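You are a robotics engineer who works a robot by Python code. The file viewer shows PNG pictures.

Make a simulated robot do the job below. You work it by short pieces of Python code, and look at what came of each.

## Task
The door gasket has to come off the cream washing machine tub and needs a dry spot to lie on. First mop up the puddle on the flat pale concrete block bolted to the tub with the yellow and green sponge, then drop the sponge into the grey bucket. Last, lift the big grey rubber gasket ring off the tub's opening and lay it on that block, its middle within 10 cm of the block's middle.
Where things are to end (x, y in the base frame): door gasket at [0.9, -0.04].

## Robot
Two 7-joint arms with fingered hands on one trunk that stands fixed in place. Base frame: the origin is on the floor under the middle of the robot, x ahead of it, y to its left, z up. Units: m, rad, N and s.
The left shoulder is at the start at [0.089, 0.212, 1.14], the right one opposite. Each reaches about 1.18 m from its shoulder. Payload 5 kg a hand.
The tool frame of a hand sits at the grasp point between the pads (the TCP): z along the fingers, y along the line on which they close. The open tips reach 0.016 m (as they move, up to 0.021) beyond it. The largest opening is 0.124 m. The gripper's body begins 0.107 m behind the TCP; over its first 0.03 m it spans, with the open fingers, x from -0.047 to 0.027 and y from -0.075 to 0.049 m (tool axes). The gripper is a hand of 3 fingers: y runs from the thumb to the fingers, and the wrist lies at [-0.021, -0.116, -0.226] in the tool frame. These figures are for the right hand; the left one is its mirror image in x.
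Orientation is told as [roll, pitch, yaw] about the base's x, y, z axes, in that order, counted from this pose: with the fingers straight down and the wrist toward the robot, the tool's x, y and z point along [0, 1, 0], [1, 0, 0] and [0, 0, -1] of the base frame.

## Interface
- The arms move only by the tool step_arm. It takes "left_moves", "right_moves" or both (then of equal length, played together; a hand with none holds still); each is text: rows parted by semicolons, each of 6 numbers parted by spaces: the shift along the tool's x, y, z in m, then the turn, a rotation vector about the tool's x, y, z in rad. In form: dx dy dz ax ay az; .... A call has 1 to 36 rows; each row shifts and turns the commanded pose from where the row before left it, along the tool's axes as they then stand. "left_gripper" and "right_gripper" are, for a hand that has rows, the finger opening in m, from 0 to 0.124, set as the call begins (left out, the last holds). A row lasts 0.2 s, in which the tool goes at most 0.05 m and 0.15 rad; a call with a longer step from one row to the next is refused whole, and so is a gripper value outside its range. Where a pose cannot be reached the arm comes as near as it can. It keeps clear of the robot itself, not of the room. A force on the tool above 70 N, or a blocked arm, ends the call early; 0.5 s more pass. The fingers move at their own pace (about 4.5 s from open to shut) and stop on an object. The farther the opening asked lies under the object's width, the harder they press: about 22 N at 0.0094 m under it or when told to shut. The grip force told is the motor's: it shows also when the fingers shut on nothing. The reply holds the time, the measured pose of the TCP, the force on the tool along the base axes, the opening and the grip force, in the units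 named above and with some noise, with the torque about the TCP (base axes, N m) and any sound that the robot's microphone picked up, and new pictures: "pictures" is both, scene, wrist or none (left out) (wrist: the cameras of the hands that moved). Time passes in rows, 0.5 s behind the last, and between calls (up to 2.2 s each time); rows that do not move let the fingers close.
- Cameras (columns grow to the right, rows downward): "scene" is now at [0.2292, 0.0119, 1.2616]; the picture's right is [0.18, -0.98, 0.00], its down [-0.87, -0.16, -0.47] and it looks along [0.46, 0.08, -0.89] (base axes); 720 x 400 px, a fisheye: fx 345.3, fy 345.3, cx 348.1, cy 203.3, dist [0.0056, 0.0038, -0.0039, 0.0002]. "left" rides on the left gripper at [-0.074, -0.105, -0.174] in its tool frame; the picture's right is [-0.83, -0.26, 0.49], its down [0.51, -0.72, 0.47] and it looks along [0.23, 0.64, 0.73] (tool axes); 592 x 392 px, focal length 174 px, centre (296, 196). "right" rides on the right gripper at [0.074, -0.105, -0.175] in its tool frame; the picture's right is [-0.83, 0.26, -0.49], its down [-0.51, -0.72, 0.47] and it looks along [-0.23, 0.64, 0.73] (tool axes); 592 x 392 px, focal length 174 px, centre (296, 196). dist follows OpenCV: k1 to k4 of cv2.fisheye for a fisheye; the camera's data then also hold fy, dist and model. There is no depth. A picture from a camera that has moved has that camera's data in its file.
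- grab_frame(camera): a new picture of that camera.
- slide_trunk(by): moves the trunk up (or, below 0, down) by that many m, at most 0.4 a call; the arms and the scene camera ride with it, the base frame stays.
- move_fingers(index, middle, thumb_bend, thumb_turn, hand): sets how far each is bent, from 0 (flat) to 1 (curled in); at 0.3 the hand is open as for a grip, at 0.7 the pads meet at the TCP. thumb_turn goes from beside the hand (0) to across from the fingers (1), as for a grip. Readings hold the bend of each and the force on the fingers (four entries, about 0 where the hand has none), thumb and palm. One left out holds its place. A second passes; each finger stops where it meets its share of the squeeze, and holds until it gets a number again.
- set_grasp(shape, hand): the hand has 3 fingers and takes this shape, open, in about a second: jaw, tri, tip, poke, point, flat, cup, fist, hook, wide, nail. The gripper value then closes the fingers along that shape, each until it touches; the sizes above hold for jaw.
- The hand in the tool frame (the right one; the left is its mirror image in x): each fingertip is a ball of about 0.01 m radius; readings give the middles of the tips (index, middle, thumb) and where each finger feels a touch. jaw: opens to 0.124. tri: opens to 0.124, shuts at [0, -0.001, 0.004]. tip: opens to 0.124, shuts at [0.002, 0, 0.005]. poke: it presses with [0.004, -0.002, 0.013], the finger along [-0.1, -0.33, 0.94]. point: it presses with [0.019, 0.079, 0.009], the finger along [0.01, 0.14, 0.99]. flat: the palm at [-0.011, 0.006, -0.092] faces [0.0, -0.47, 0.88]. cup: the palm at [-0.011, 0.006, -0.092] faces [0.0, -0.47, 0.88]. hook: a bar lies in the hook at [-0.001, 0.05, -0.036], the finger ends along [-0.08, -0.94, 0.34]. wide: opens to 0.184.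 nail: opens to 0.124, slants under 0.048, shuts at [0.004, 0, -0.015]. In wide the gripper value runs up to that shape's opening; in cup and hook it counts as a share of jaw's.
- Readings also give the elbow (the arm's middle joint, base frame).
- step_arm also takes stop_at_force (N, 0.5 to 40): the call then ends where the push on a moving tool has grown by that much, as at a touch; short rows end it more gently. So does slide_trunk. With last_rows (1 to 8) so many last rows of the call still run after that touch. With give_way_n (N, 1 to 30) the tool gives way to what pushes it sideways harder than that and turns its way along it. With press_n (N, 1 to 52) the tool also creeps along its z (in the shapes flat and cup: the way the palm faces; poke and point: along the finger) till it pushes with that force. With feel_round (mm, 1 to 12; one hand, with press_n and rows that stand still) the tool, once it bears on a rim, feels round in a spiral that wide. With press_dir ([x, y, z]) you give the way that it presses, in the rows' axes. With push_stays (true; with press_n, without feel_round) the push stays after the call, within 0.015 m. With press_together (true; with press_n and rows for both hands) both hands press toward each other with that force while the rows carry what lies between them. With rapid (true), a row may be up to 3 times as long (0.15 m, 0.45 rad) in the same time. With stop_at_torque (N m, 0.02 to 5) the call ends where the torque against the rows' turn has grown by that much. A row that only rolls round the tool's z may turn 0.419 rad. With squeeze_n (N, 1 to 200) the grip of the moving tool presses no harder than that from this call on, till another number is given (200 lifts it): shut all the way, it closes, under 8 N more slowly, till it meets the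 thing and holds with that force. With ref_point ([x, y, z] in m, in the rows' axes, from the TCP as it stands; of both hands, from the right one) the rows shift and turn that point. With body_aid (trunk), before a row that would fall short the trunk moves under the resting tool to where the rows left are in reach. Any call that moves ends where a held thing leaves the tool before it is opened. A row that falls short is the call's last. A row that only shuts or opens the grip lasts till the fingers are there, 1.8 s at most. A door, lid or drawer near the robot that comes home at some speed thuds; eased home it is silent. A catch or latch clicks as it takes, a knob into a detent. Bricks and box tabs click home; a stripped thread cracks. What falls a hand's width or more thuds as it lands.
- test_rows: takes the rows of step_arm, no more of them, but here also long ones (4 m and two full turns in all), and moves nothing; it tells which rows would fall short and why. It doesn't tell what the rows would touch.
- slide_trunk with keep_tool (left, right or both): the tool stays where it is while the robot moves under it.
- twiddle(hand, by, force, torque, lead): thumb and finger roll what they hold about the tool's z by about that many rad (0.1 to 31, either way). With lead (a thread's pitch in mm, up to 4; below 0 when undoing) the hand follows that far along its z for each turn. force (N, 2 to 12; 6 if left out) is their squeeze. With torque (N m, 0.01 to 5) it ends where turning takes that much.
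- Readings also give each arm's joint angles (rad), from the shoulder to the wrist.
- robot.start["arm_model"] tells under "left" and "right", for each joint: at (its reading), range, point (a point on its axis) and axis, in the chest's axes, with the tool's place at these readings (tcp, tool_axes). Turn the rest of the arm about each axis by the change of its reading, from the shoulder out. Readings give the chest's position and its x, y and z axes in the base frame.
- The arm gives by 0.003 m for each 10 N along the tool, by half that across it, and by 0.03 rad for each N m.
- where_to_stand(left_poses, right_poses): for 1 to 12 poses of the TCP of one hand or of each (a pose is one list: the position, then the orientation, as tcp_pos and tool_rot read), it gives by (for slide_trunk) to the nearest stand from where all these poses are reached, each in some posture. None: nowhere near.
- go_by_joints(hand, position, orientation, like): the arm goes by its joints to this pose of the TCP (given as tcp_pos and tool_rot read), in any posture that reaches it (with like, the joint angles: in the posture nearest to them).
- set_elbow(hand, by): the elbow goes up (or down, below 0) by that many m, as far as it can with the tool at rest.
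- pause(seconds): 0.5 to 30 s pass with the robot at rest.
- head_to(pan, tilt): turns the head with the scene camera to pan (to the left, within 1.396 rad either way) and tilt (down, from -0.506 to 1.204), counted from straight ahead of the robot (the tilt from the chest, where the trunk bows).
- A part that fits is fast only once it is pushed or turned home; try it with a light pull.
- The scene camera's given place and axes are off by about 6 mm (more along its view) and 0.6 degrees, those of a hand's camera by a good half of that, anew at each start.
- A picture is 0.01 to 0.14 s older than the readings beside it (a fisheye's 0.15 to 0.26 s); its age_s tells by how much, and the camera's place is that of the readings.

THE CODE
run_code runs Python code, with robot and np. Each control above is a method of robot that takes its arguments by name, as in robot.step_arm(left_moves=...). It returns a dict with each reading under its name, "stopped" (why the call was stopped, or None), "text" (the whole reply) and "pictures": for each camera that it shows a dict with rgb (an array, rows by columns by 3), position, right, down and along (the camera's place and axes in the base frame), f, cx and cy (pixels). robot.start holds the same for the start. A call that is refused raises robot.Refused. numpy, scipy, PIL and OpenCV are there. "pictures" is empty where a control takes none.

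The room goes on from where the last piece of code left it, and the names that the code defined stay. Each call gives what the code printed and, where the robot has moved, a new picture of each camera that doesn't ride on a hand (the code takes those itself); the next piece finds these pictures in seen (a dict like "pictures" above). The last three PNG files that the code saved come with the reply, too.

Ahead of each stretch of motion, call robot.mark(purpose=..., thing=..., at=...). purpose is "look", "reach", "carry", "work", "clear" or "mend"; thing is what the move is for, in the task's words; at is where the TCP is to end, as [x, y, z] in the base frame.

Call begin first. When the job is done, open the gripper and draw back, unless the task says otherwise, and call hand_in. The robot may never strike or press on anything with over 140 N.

Request:
begin()

```text
The code runs in /workdir/runs/start0.
t: 0.0
left_tcp_pos: [0.6999, 0.2501, 1.1672]
left_tool_rot: [0.0, -0.001, 0.0]
left_ft_force: [-0.8, 0.0, -0.2]
left_moment: [0.01, 0.03, -0.01]
left_width: 0.1235
left_finger_force: 0.0
left_shape: jaw
left_bend: [0.3, 0.3, 0.3, 0.97]
left_finger forces: [0.0, 0.0, 0.0, 0.1, 0.0, 0.0]
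left_fingertips: [[-0.0089, 0.0714, 0.0041], [0.0162, 0.0709, 0.0052], [0.0001, -0.0726, 0.0021]]
left_joint angles: [1.862, 0.777, -0.553, 1.997, 1.063, -2.011, 0.77]
left_elbow: [0.4363, 0.5341, 1.0683]
right_tcp_pos: [0.7518, -0.3594, 1.1858]
right_tool_rot: [0.0, 0.001, 0.0]
right_ft_force: [0.4, -0.2, 0.7]
right_moment: [0.0, 0.06, -0.04]
right_width: 0.1235
right_finger_force: 0.2
right_shape: jaw
right_bend: [0.3, 0.3, 0.3, 0.97]
right_finger forces: [0.0, 0.0, 0.0, 0.1, 0.0, 0.1]
right_fingertips: [[0.009, 0.0704, 0.0044], [-0.0163, 0.0719, 0.0048], [0.0003, -0.0716, 0.0016]]
right_joint angles: [0.14, 2.201, 0.653, 1.785, 1.765, -1.018, 0.66]
right_elbow: [0.2445, -0.5854, 1.3997]
trunk travel left (down, up): [-0.332, 0.232]
chest position: [0.0722, -0.0005, 1.152]
chest axes: [[0.8343, -0.0002, -0.5513], [0.0002, 1.0, 0.0], [0.5513, -0.0001, 0.8343]]
head pan, tilt: [0.18, 1.087]
at 0 s; pictures: scene
```

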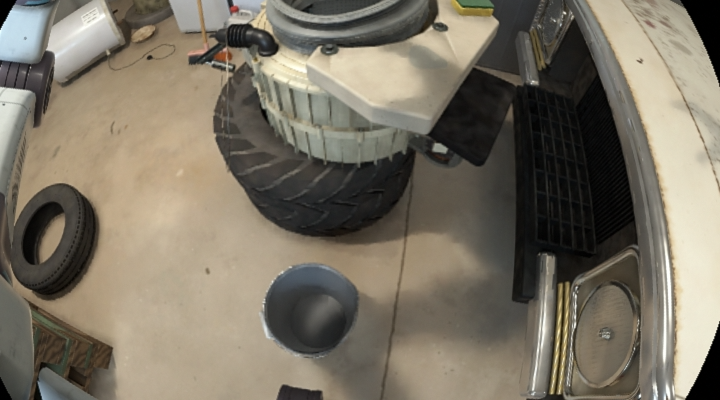

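```python
from PIL import Image
import cv2, json
print(robot.start.keys())
print(robot.start['arm_model'])
def save(p,name,scale=2):
    im=Image.fromarray(p['rgb'].astype(np.uint8)); im=im.resize((int(im.width*scale),int(im.height*scale)),Image.LANCZOS); im.save(name)
P0={}
for c in ['scene','left','right']:
    r=robot.grab_frame(camera=c)
    p=r['pictures'][c]; P0[c]=p
    print(c,{k:v for k,v in p.items() if k!='rgb'})
    save(p,c+'0.png')
```

```text
dict_keys(['stopped', 'text', 't', 'left_tcp_pos', 'left_tool_rot', 'left_ft_force', 'left_moment', 'left_width', 'left_finger_force', 'left_shape', 'left_bend', 'left_finger forces', 'left_fingertips', 'left_joint angles', 'left_elbow', 'right_tcp_pos', 'right_tool_rot', 'right_ft_force', 'right_moment', 'right_width', 'right_finger_force', 'right_shape', 'right_bend', 'right_finger forces', 'right_fingertips', 'right_joint angles', 'right_elbow', 'trunk travel left (down, up)', 'chest position', 'chest axes', 'head pan, tilt', 'pictures', 'arm_model'])
{'left': {'at': [1.86157, 0.77597, -0.55257, 1.99613, 1.06291, -2.0101, 0.76917], 'range': [[-1.15192, 2.96706], [-0.40143, 2.56563], [-2.56563, 2.56563], [0.03491, 2.51327], [-2.86234, 2.86234], [-2.00713, 2.00713], [-3.00197, 3.00197]], 'point': [[0.02, 0.1279, 0.0], [0.02, 0.2117, 0.0], [0.1181, 0.3122, 0.0294], [0.351, 0.5334, 0.131], [0.349, 0.4617, 0.2579], [0.2938, 0.2724, 0.4845], [0.3457, 0.2724, 0.4661]], 'axis': [[0.0, -1.0, 0.0], [-0.2868, 0.0, 0.958], [-0.6837, -0.7004, -0.2047], [0.7217, -0.6075, -0.3318], [0.1837, 0.6302, -0.7544], [-0.2322, -0.7179, -0.6563], [-0.9426, -0.0004, 0.3339]], 'slides': [False, False, False, False, False, False, False], 'tcp': [0.5148, 0.2512, 0.3603], 'tool_axes': [[-0.0001, 1.0, 0.0009], [0.834, -0.0004, 0.5518], [0.5518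, 0.0008, -0.834]]}, 'right': {'at': [0.13945, 2.20016, 0.65206, 1.78512, 1.76435, -1.01788, 0.65904], 'range': [[-1.15192, 2.96706], [-0.40143, 2.56563], [-2.56563, 2.56563], [0.03491, 2.51327], [-2.86234, 2.86234], [-2.00713, 2.00713], [-3.00197, 3.00197]], 'point': [[0.02, -0.128, 0.0], [0.02, -0.2117, 0.0], [0.0083, -0.3278, 0.0836], [0.0067, -0.5857, 0.3002], [0.111, -0.5377, 0.3901], [0.3272, -0.3813, 0.5278], [0.379, -0.3813, 0.5094]], 'axis': [[0.0, -1.0, 0.0], [-0.9903, 0.0, -0.139], [-0.0818, -0.8085, 0.5828], [-0.6902, 0.4678, 0.552], [0.7199, 0.5209, 0.4587], [0.2043, -0.7907, 0.5771], [0.9426, -0.0002, -0.334]], 'slides': [False, False, False, False, False, False, False], 'tcp': [0.5482, -0.36, 0.4036], 'tool_axes': [[0.0002, 1.0, 0.0001], [0.834, -0.0002, 0.5518], [0.5518, -0.0001, -0.834]]}}
scene {'position': array([0.2292, 0.0119, 1.2616]), 'right': array([ 0.1786, -0.9839,  0.    ]), 'down': array([-0.871 , -0.1581, -0.4652]), 'along': array([ 0.4577,  0.0831, -0.8852]), 'f': 345.3, 'cx': 348.1, 'cy': 203.3, 'fy': 345.3, 'dist': array([ 0.0056,  0.0038, -0.0039,  0.0002]), 'model': 'fisheye', 'age_s': 0.21}
left {'position': array([0.5965, 0.1778, 1.3434]), 'right': array([-0.261 , -0.8302, -0.4926]), 'down': array([-0.722 ,  0.5066, -0.4713]), 'along': array([ 0.6408,  0.2327, -0.7316]), 'f': 174.1, 'cx': 296.0, 'cy': 196.0, 'age_s': 0.018}
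right {'position': array([ 0.6479, -0.2873,  1.3593]), 'right': array([ 0.2605, -0.8312,  0.4912]), 'down': array([-0.7217, -0.5055, -0.4728]), 'along': array([ 0.6412, -0.2314, -0.7316]), 'f': 174.1, 'cx': 296.0, 'cy': 196.0, 'age_s': 0.019}
at 0 s; pictures: scene0.png, left0.png, right0.png
```

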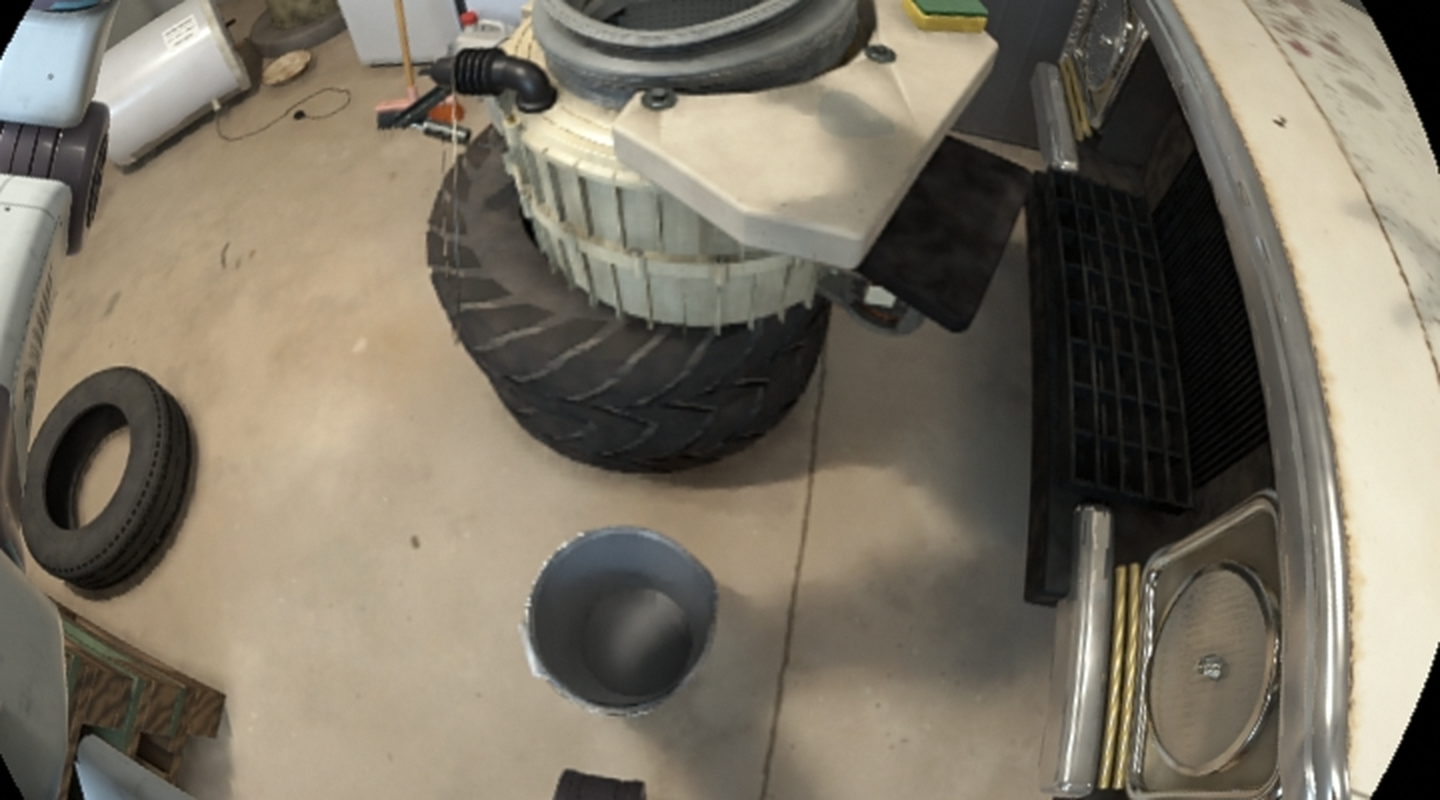

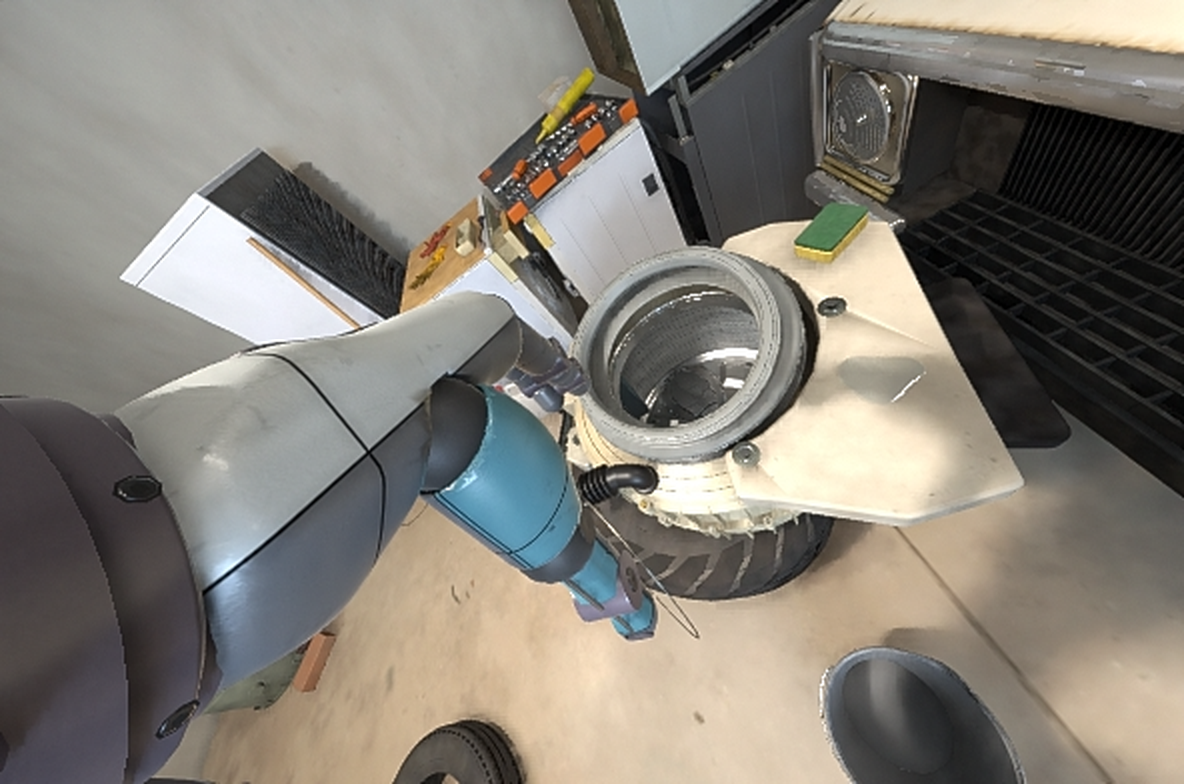

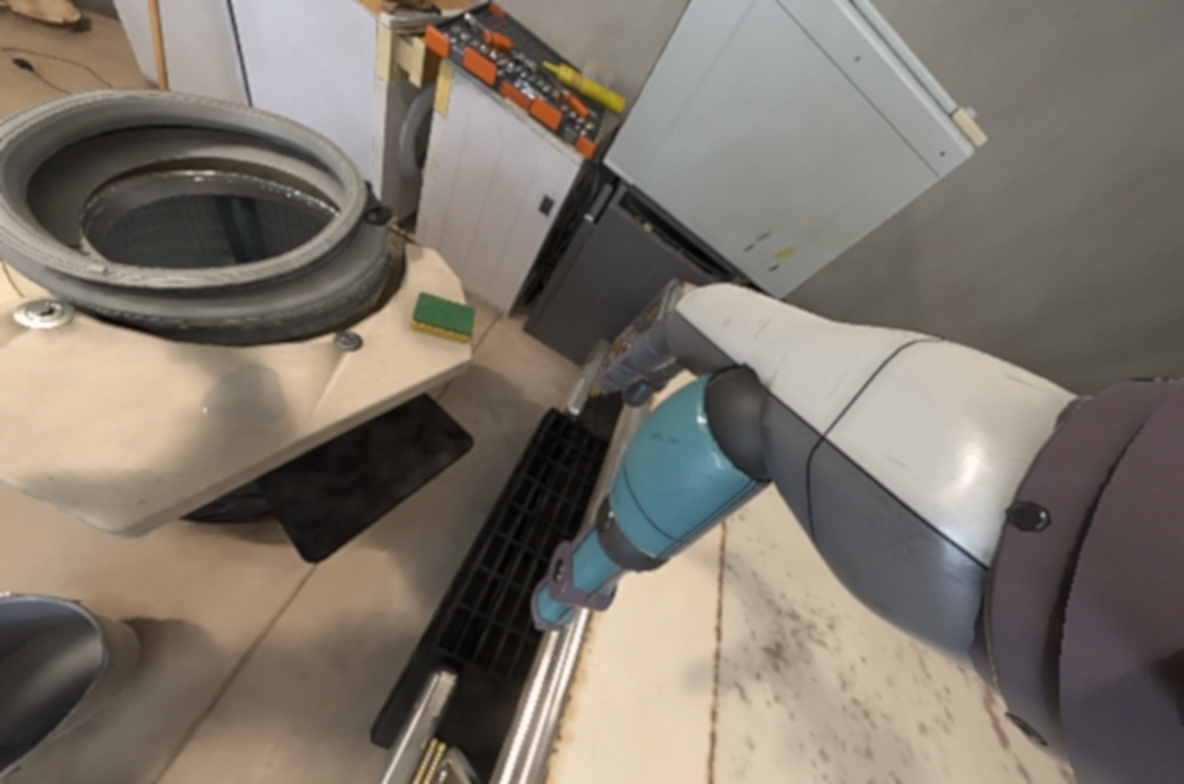

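```python
robot.mark(purpose="look",thing="washing machine tub, block and sponge",at=[0.7518,-0.3594,1.1858])
r=robot.head_to(pan=0.0,tilt=0.62)
print(r['text'])
p=r['pictures']['scene']; P0['scene1']=p
print({k:v for k,v in p.items() if k!='rgb'})
save(p,'scene1.png')
```

```text
t: 1.3
left_tcp_pos: [0.6999, 0.2502, 1.1672]
left_tool_rot: [0.0, -0.001, 0.0]
left_ft_force: [1.0, 0.2, -0.4]
left_moment: [-0.01, 0.01, 0.0]
left_width: 0.1235
left_finger_force: 0.0
left_shape: jaw
left_bend: [0.3, 0.3, 0.3, 0.97]
left_finger forces: [0.0, 0.0, 0.1, 0.0, 0.0, 0.1]
left_fingertips: [[-0.0089, 0.0714, 0.0041], [0.0162, 0.0709, 0.0052], [0.0001, -0.0726, 0.0021]]
left_joint angles: [1.862, 0.777, -0.553, 1.997, 1.063, -2.011, 0.77]
left_elbow: [0.4363, 0.5341, 1.0683]
right_tcp_pos: [0.7519, -0.3593, 1.1858]
right_tool_rot: [0.0, 0.001, 0.0]
right_ft_force: [0.1, 0.0, -0.1]
right_moment: [0.0, -0.01, 0.03]
right_width: 0.1235
right_finger_force: 0.0
right_shape: jaw
right_bend: [0.3, 0.3, 0.3, 0.97]
right_finger forces: [0.0, 0.0, 0.0, 0.0, 0.1, 0.0]
right_fingertips: [[0.009, 0.0704, 0.0044], [-0.0163, 0.0719, 0.0048], [0.0003, -0.0716, 0.0016]]
right_joint angles: [0.14, 2.201, 0.653, 1.785, 1.765, -1.018, 0.66]
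right_elbow: [0.2445, -0.5854, 1.3997]
trunk travel left (down, up): [-0.332, 0.232]
chest position: [0.0722, -0.0005, 1.152]
chest axes: [[0.8343, 0.0, -0.5513], [0.0, 1.0, 0.0], [0.5513, 0.0, 0.8343]]
head pan, tilt: [0.002, 0.62]
{'position': array([2.5610e-01, 1.0000e-04, 1.2995e+00]), 'right': array([ 0.001, -1.   ,  0.   ]), 'down': array([-5.800e-01, -6.000e-04, -8.146e-01]), 'along': array([ 8.146e-01,  8.000e-04, -5.800e-01]), 'f': 345.3, 'cx': 348.1, 'cy': 203.3, 'fy': 345.3, 'dist': array([ 0.0056,  0.0038, -0.0039,  0.0002]), 'model': 'fisheye', 'age_s': 0.214}
at 1 s; pictures: scene, scene1.png
```

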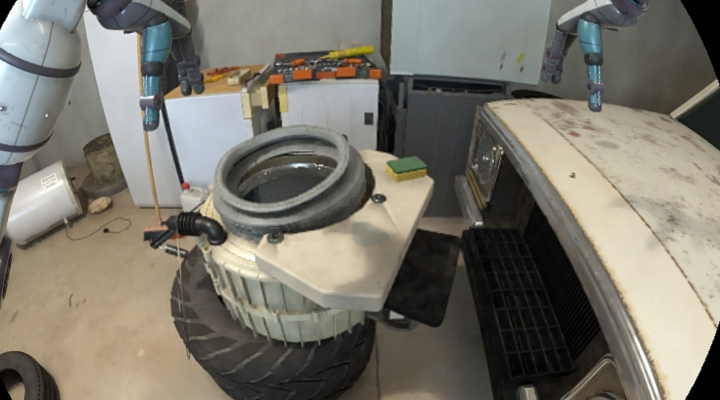

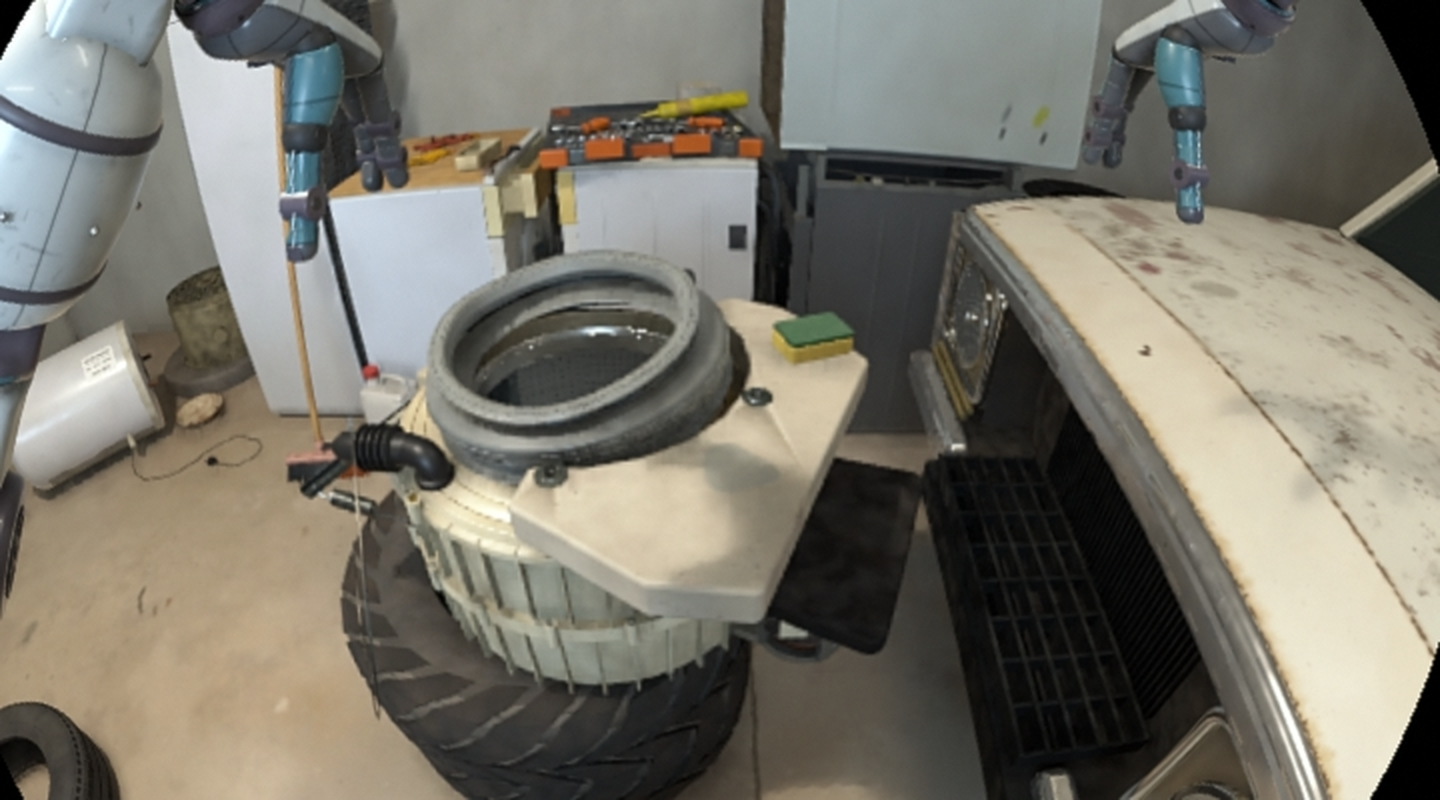

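```python
def avg(c,n=6):
    ps=[robot.grab_frame(camera=c)['pictures'][c] for i in range(n)]
    p=dict(ps[-1]); p['rgb']=np.mean([q['rgb'].astype(float) for q in ps],0).round().astype(np.uint8); return p
def ray(p,uv):
    u,v=uv
    if p.get('model')=='fisheye':
        K=np.array([[p['f'],0,p['cx']],[0,p['fy'],p['cy']],[0,0,1]])
        xd=np.array([(u-p['cx'])/p['f'],(v-p['cy'])/p['fy']]); td=np.linalg.norm(xd); t=td; k=p['dist']
        for i in range(20):
            t=td/(1+k[0]*t**2+k[1]*t**4+k[2]*t**6+k[3]*t**8)
        d=np.r_[xd/max(td,1e-9)*np.sin(t),np.cos(t)]
    else:
        d=np.array([(u-p['cx'])/p['f'],(v-p['cy'])/p['f'],1.])
    d=d[0]*np.array(p['right'])+d[1]*np.array(p['down'])+d[2]*np.array(p['along'])
    return np.array(p['position']),d/np.linalg.norm(d)
def proj(p,X):
    X=np.atleast_2d(np.array(X,float))-np.array(p['position'])
    c=np.stack([X@p['right'],X@p['down'],X@p['along']],1)
    if p.get('model')=='fisheye':
        r=np.hypot(c[:,0],c[:,1]); t=np.arctan2(r,c[:,2]); k=p['dist']
        td=t*(1+k[0]*t**2+k[1]*t**4+k[2]*t**6+k[3]*t**8)
        return np.stack([p['cx']+p['f']*td*c[:,0]/r,p['cy']+p['fy']*td*c[:,1]/r],1)
    return np.stack([p['cx']+p['f']*c[:,0]/c[:,2],p['cy']+p['f']*c[:,1]/c[:,2]],1)
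def tri(obs):
    A=np.zeros((3,3));b=np.zeros(3)
    for p,uv in obs:
        o,d=ray(p,uv); M=np.eye(3)-np.outer(d,d); A+=M; b+=M@o
    X=np.linalg.solve(A,b)
    return X,[np.round(proj(p,X)[0]-np.array(uv),1).tolist() for p,uv in obs]
def onz(p,uv,z):
    o,d=ray(p,uv); return o+d*(z-o[2])/d[2]
from PIL import ImageDraw
def crop(p,box,name,s=6,grid=10,pts=None,lines=None):
    x0,y0,x1,y1=box
    im=Image.fromarray(p['rgb']).crop(box).resize(((x1-x0)*s,(y1-y0)*s),Image.BICUBIC)
    d=ImageDraw.Draw(im)
    if grid:
        for x in range((x0//grid+1)*grid,x1,grid):
            X=(x-x0+.5)*s; d.line([(X,0),(X,8)],fill=(255,0,0)); d.text((X+2,8),str(x),fill=(255,0,0))
            for y in range((y0//grid+1)*grid,y1,grid):
                Y=(y-y0+.5)*s; d.ellipse([X-1,Y-1,X+1,Y+1],fill=(255,0,0))
        for y in range((y0//grid+1)*grid,y1,grid):
            Y=(y-y0+.5)*s; d.line([(0,Y),(8,Y)],fill=(255,0,0)); d.text((10,Y-5),str(y),fill=(255,0,0))
    if pts is not None:
        for u,v in proj(p,pts):
            X=(u-x0+.5)*s;Y=(v-y0+.5)*s; d.ellipse([X-2,Y-2,X+2,Y+2],fill=(0,255,255))
    if lines is not None:
        for L in lines:
            uv=proj(p,L); d.line([((u-x0+.5)*s,(v-y0+.5)*s) for u,v in uv],fill=(255,0,255))
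    im.save(name)
S=avg('scene');L=avg('left');Rr=avg('right')
crop(S,(200,110,450,320),'a.png',5)
crop(L,(275,85,525,275),'b.png',6)
crop(Rr,(0,35,250,280),'c.png',5)
```

```text
at 1 s; pictures: a.png, b.png, c.png
```

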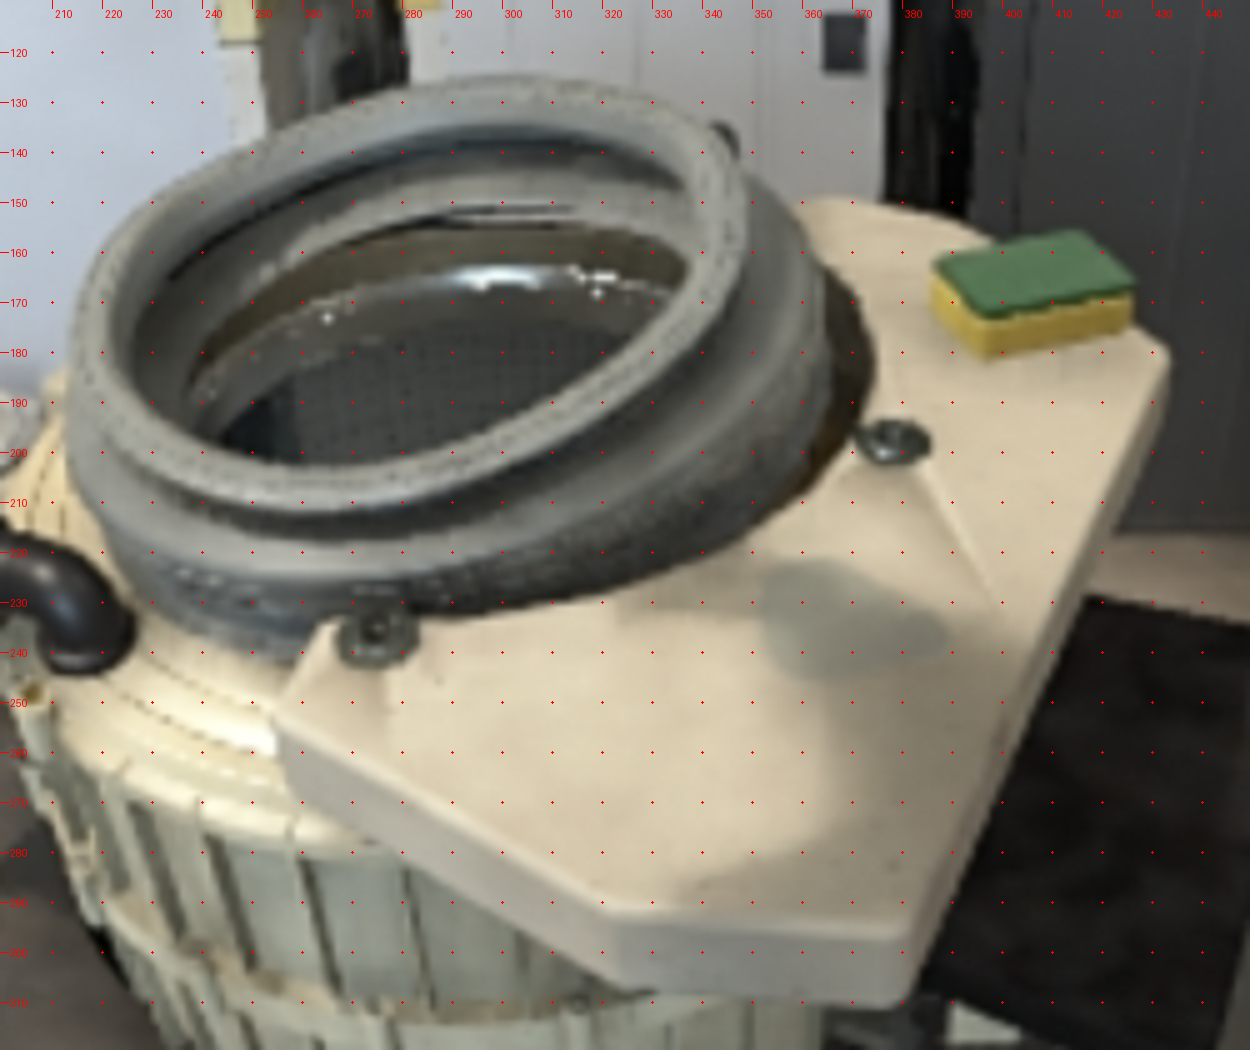

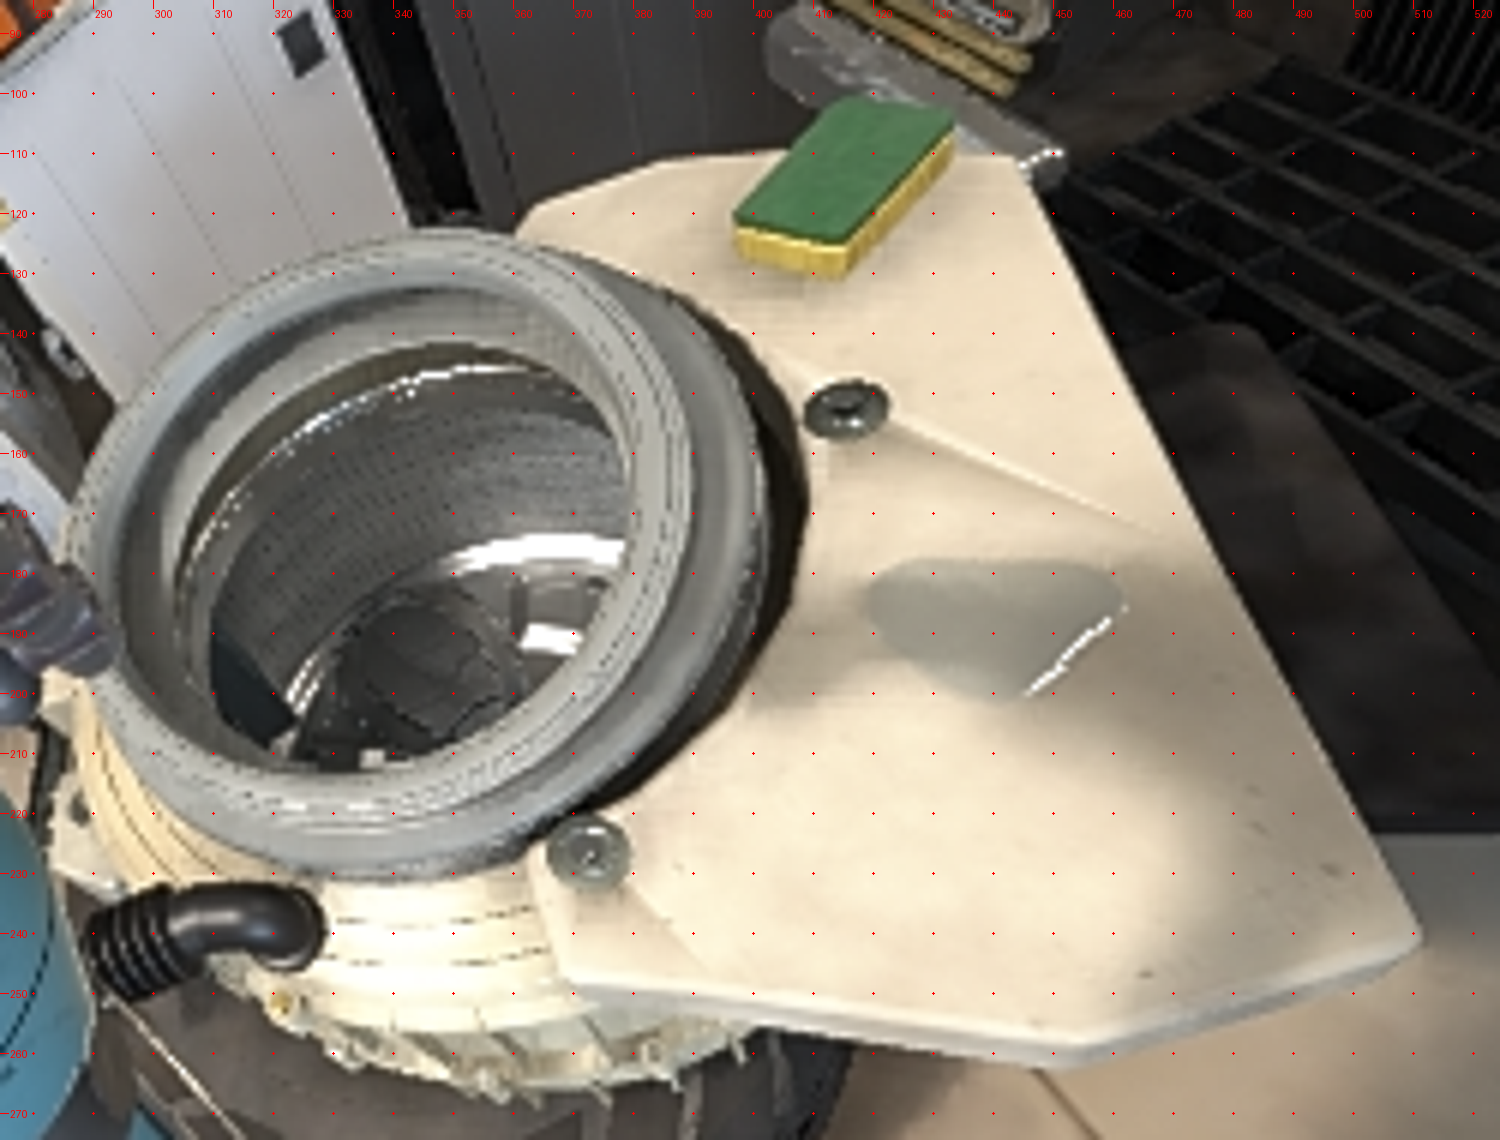

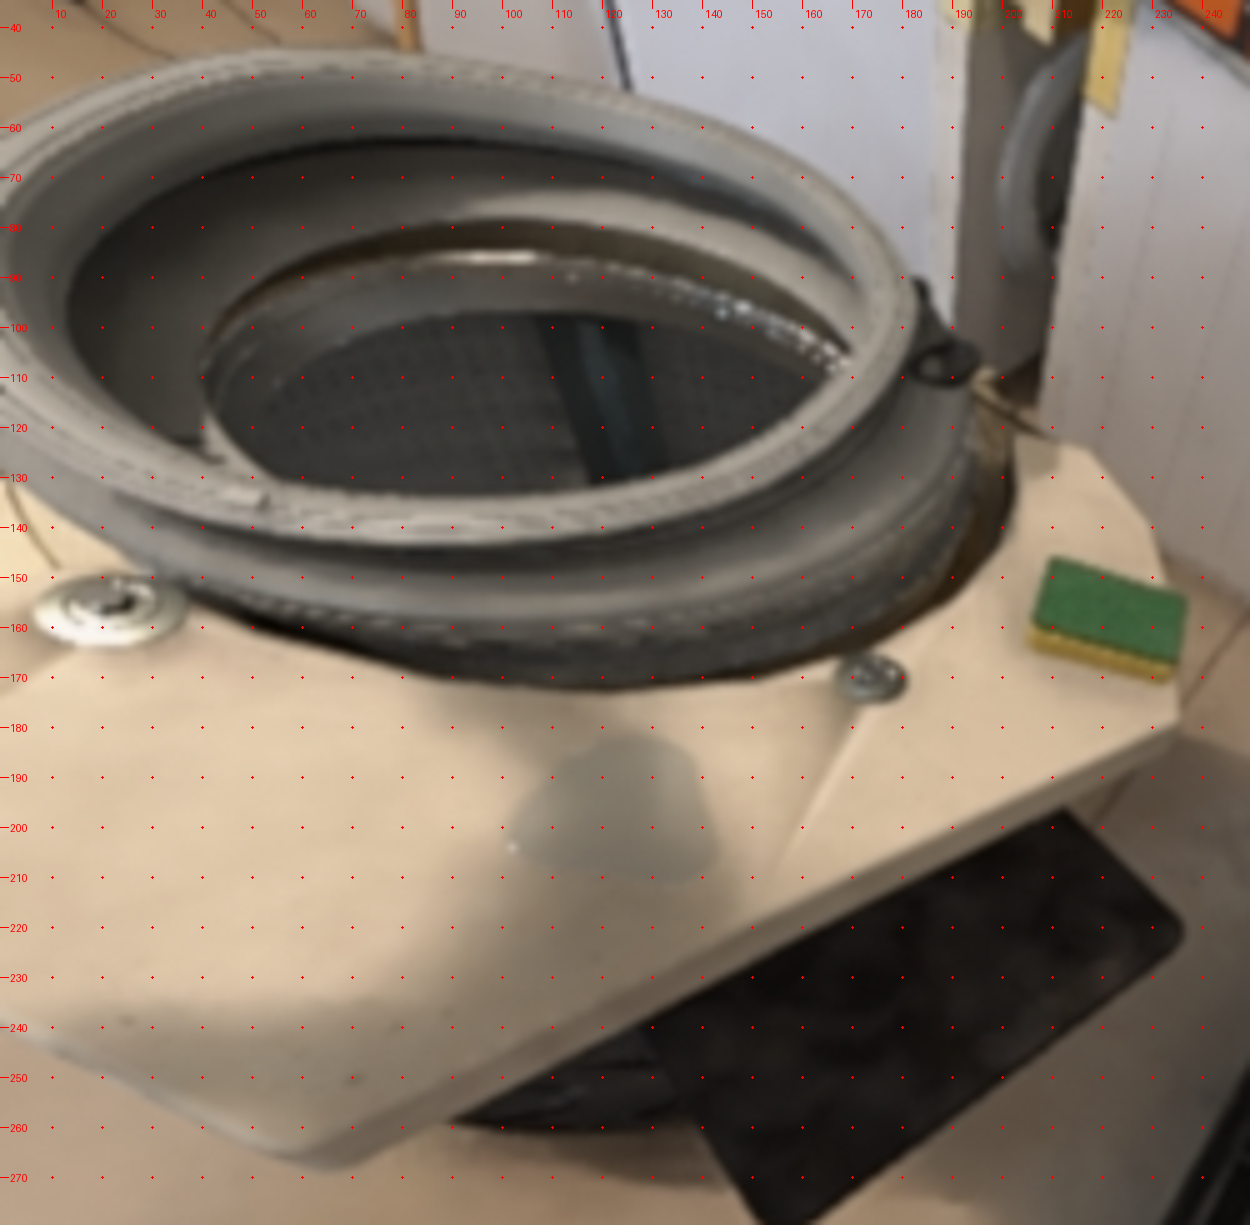

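```python
np.set_printoptions(precision=4,suppress=True)
F={
'boltA':[(S,(275,235.5)),(L,(372.5,226.5)),(Rr,(22,155.5))],
'boltB':[(S,(378.3,197.3)),(L,(415.5,152.5)),(Rr,(174,169))],
'corner_near_right':[(S,(380.5,295)),(L,(510.5,240)),(Rr,(59,264))],
'corner_near_left':[(S,(321,292)),(L,(452,258))],
'corner_left':[(S,(255,252)),(L,(368,247))],
'corner_farright':[(S,(433,180)),(L,(443.5,111)),(Rr,(235,179))],
'spot':[(S,(372.5,284)),(L,(465.3,246.7)),(Rr,(25,238.5))],
'sp_nl':[(S,(395.5,172)),(L,(414.5,124)),(Rr,(206,158.5))],
'sp_nr':[(S,(426.5,166)),(L,(433.5,103.5)),(Rr,(234,166))],
'sp_fr':[(S,(415.5,155.5)),(L,(415.5,100.3)),(Rr,(237,154))],
'sp_fl':[(S,(386,161)),(L,(396.5,120.5)),(Rr,(210,145.5))],
'sp_nl_bot':[(S,(396.5,181.5)),(L,(414.5,131)),(Rr,(205.5,164))],
}
for k,o in F.items(): print(k,*tri(o))
crop(S,(375,145,440,205),'a.png',14,5)
crop(L,(385,90,450,140),'b.png',14,5)
crop(Rr,(190,130,250,190),'c.png',14,5)
```

```text
boltA [0.7946 0.1561 0.8364] [[-1.4, -1.1], [-0.1, -0.5], [0.8, 2.0]]
boltB [ 0.94   -0.0685  0.8359] [[-1.3, -1.9], [-0.5, -0.1], [0.4, 2.3]]
corner_near_right [ 0.6461 -0.0549  0.8276] [[-0.9, -1.6], [-1.4, -0.1], [-0.0, 2.5]]
corner_near_left [0.6549 0.049  0.8208] [[-0.0, 0.0], [-0.0, 0.0]]
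corner_left [0.7542 0.1936 0.8212] [[-1.4, 0.5], [0.6, -0.9]]
corner_farright [ 1.0278 -0.2228  0.8299] [[-1.0, -1.1], [-0.1, 0.1], [0.3, 1.1]]
spot [ 0.6621 -0.0054  0.8427] [[-21.0, -2.8], [12.4, -5.1], [9.1, 7.0]]
sp_nl [ 1.0155 -0.1185  0.8626] [[-0.6, -1.9], [-0.5, 0.6], [0.3, 1.5]]
sp_nr [ 1.0453 -0.2017  0.8651] [[-1.8, -1.9], [0.0, 0.2], [0.6, 1.9]]
sp_fr [ 1.1004 -0.1829  0.8665] [[-1.0, -1.6], [-0.1, 0.4], [0.4, 1.4]]
sp_fl [ 1.0721 -0.0979  0.8624] [[-1.1, -1.4], [-0.0, 0.1], [0.4, 1.4]]
sp_nl_bot [ 1.0162 -0.1207  0.8331] [[-1.6, -1.6], [-0.0, 0.0], [0.6, 1.8]]
at 1 s; pictures: a.png, b.png, c.png
```

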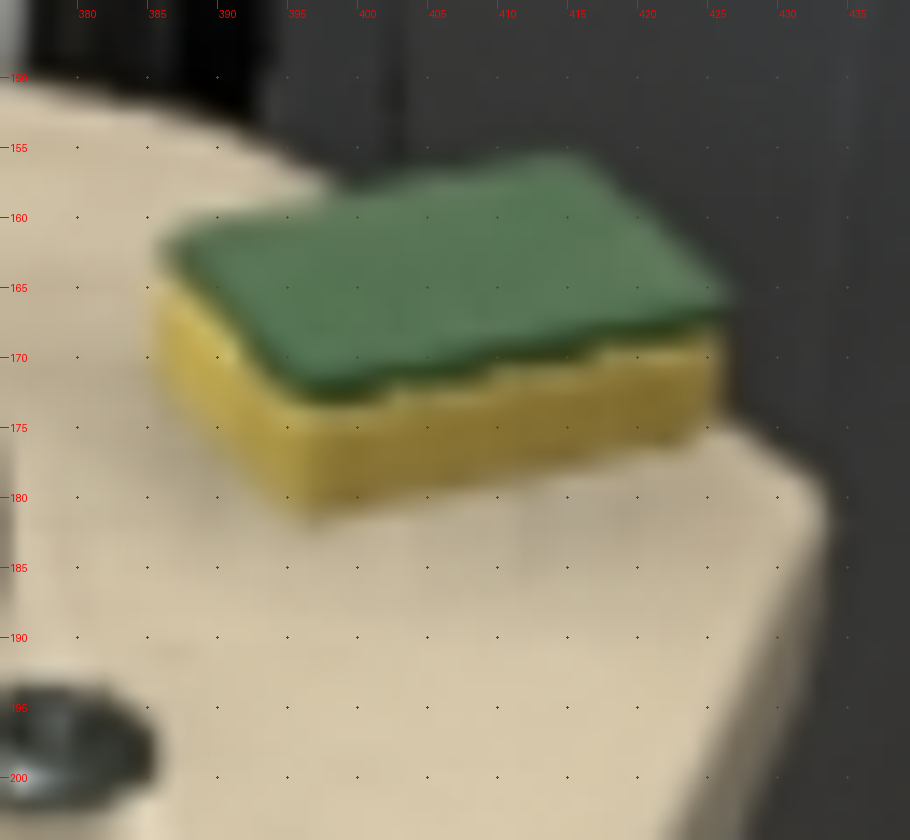

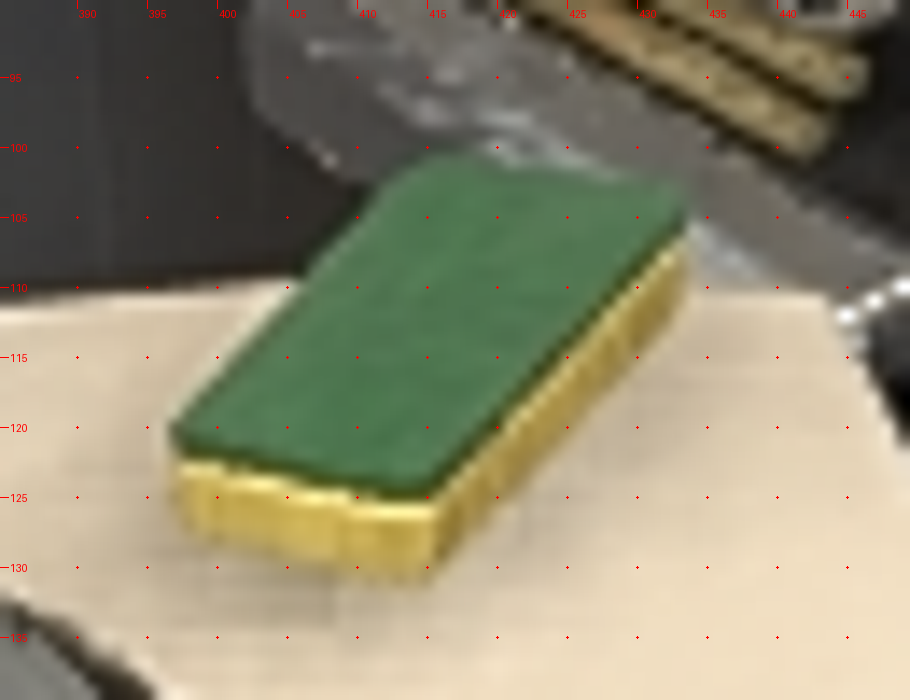

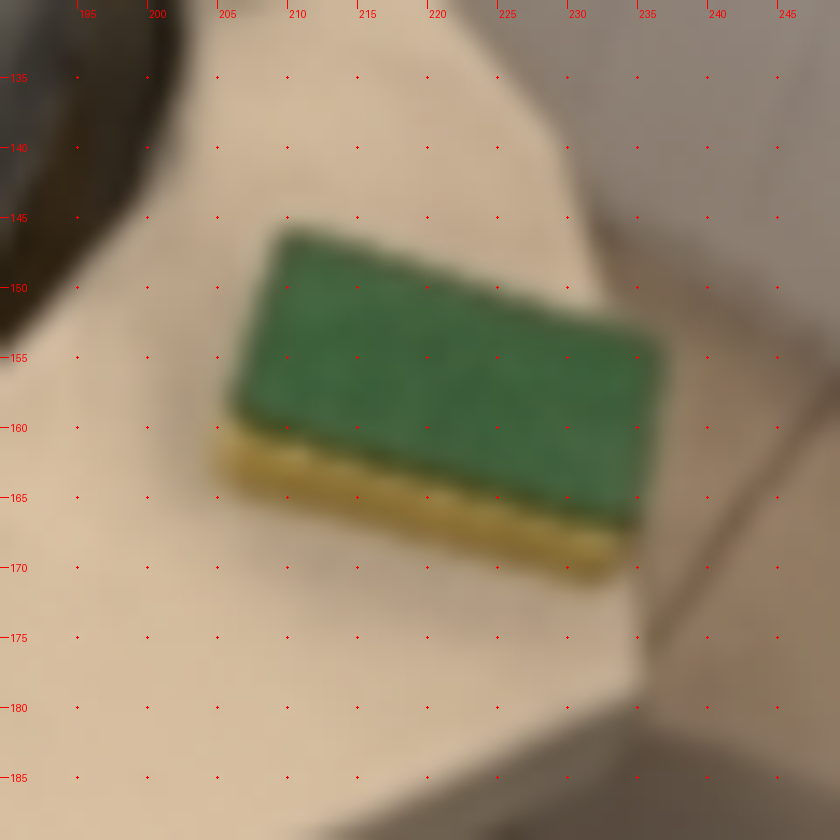

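```python
def ortho(p,z,xr=(0.6,1.3),yr=(-0.3,0.45),res=0.001,grid=0.05):
    xs=np.arange(xr[1],xr[0],-res); ys=np.arange(yr[1],yr[0],-res)
    X,Y=np.meshgrid(xs,ys,indexing='ij')
    uv=proj(p,np.stack([X.ravel(),Y.ravel(),np.full(X.size,z)],1)).reshape(X.shape+(2,)).astype(np.float32)
    im=Image.fromarray(cv2.remap(p['rgb'],uv[...,0],uv[...,1],cv2.INTER_CUBIC))
    d=ImageDraw.Draw(im)
    for x in np.arange(np.ceil(xr[0]/grid)*grid,xr[1],grid):
        d.text((2,(xr[1]-x)/res-5),'%.2f'%x,fill=(255,0,0))
        for y in np.arange(np.ceil(yr[0]/grid)*grid,yr[1],grid):
            a=(yr[1]-y)/res;b=(xr[1]-x)/res; d.ellipse([a-1,b-1,a+1,b+1],fill=(255,0,0))
    for y in np.arange(np.ceil(yr[0]/grid)*grid,yr[1],grid): d.text(((yr[1]-y)/res-10,2),'%.2f'%y,fill=(255,0,0))
    return im
def hcat(ims,name):
    W=sum(i.width for i in ims);H=max(i.height for i in ims);o=Image.new('RGB',(W,H));x=0
    for i in ims:o.paste(i,(x,0));x+=i.width
    o.save(name)
hcat([ortho(p,0.83,(0.6,1.25),(-0.28,0.25)) for p in (S,L,Rr)],'a.png')
from scipy.optimize import least_squares
from scipy.spatial.transform import Rotation as Rot
def circ(q,n=360):
    t=np.linspace(0,2*np.pi,n); Rm=Rot.from_rotvec([q[4],q[5],0]).as_matrix() if len(q)>4 else np.eye(3)
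    return np.array(q[:3])+(np.stack([np.cos(t),np.sin(t),0*t],1)*q[3])@Rm.T
def fitc(obs,q0):
    def res(q):
        C=circ(q,1500);out=[]
        for p,uvs in obs:
            uv=proj(p,C)
            for a in uvs:
                dd=uv-np.array(a); i=np.argmin((dd**2).sum(1)); i=min(max(i,1),len(uv)-2); t=uv[i+1]-uv[i-1]; t/=np.linalg.norm(t)
                out.append(dd[i,0]*t[1]-dd[i,1]*t[0])
        return np.array(out)
    s=least_squares(res,q0,diff_step=1e-3,x_scale=0.01); return s.x,np.sqrt(np.mean(s.fun**2))
obs=[(S,[(305,124.5),(280,127),(250,137),(230,149),(218,165),(214,182),(222,199),(240,208.5),(262,211.5),(290,207.5),(320,194),(340,176),(348.5,156),(341,137),(325,127.5)]),
(L,[(348,122.5),(330,125),(310,135),(295,150),(286,168),(300,208),(315,219),(335,223),(355,219),(375,205),(386,187),(390,165),(386,146),(375,131),(362,124.5)]),
(Rr,[(65,44.5),(30,49),(5,61),(100,46.5),(140,57),(170,76),(182,97),(170,122),(145,135.5),(115,142),(85,143.5),(50,140),(20,131),(2,120)])]
qg,e=fitc(obs,[1.0,0.17,0.92,0.17,0.01,0.01]);print(qg,e)
crop(S,(200,110,450,320),'b.png',5,lines=[circ(qg)])
crop(L,(275,85,525,275),'c.png',6,lines=[circ(qg)])
```

```text
[ 1.0042  0.174   0.9015  0.1771 -0.1079 -0.1565] 2.052361541470424
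at 1 s; pictures: a.png, b.png, c.png
```

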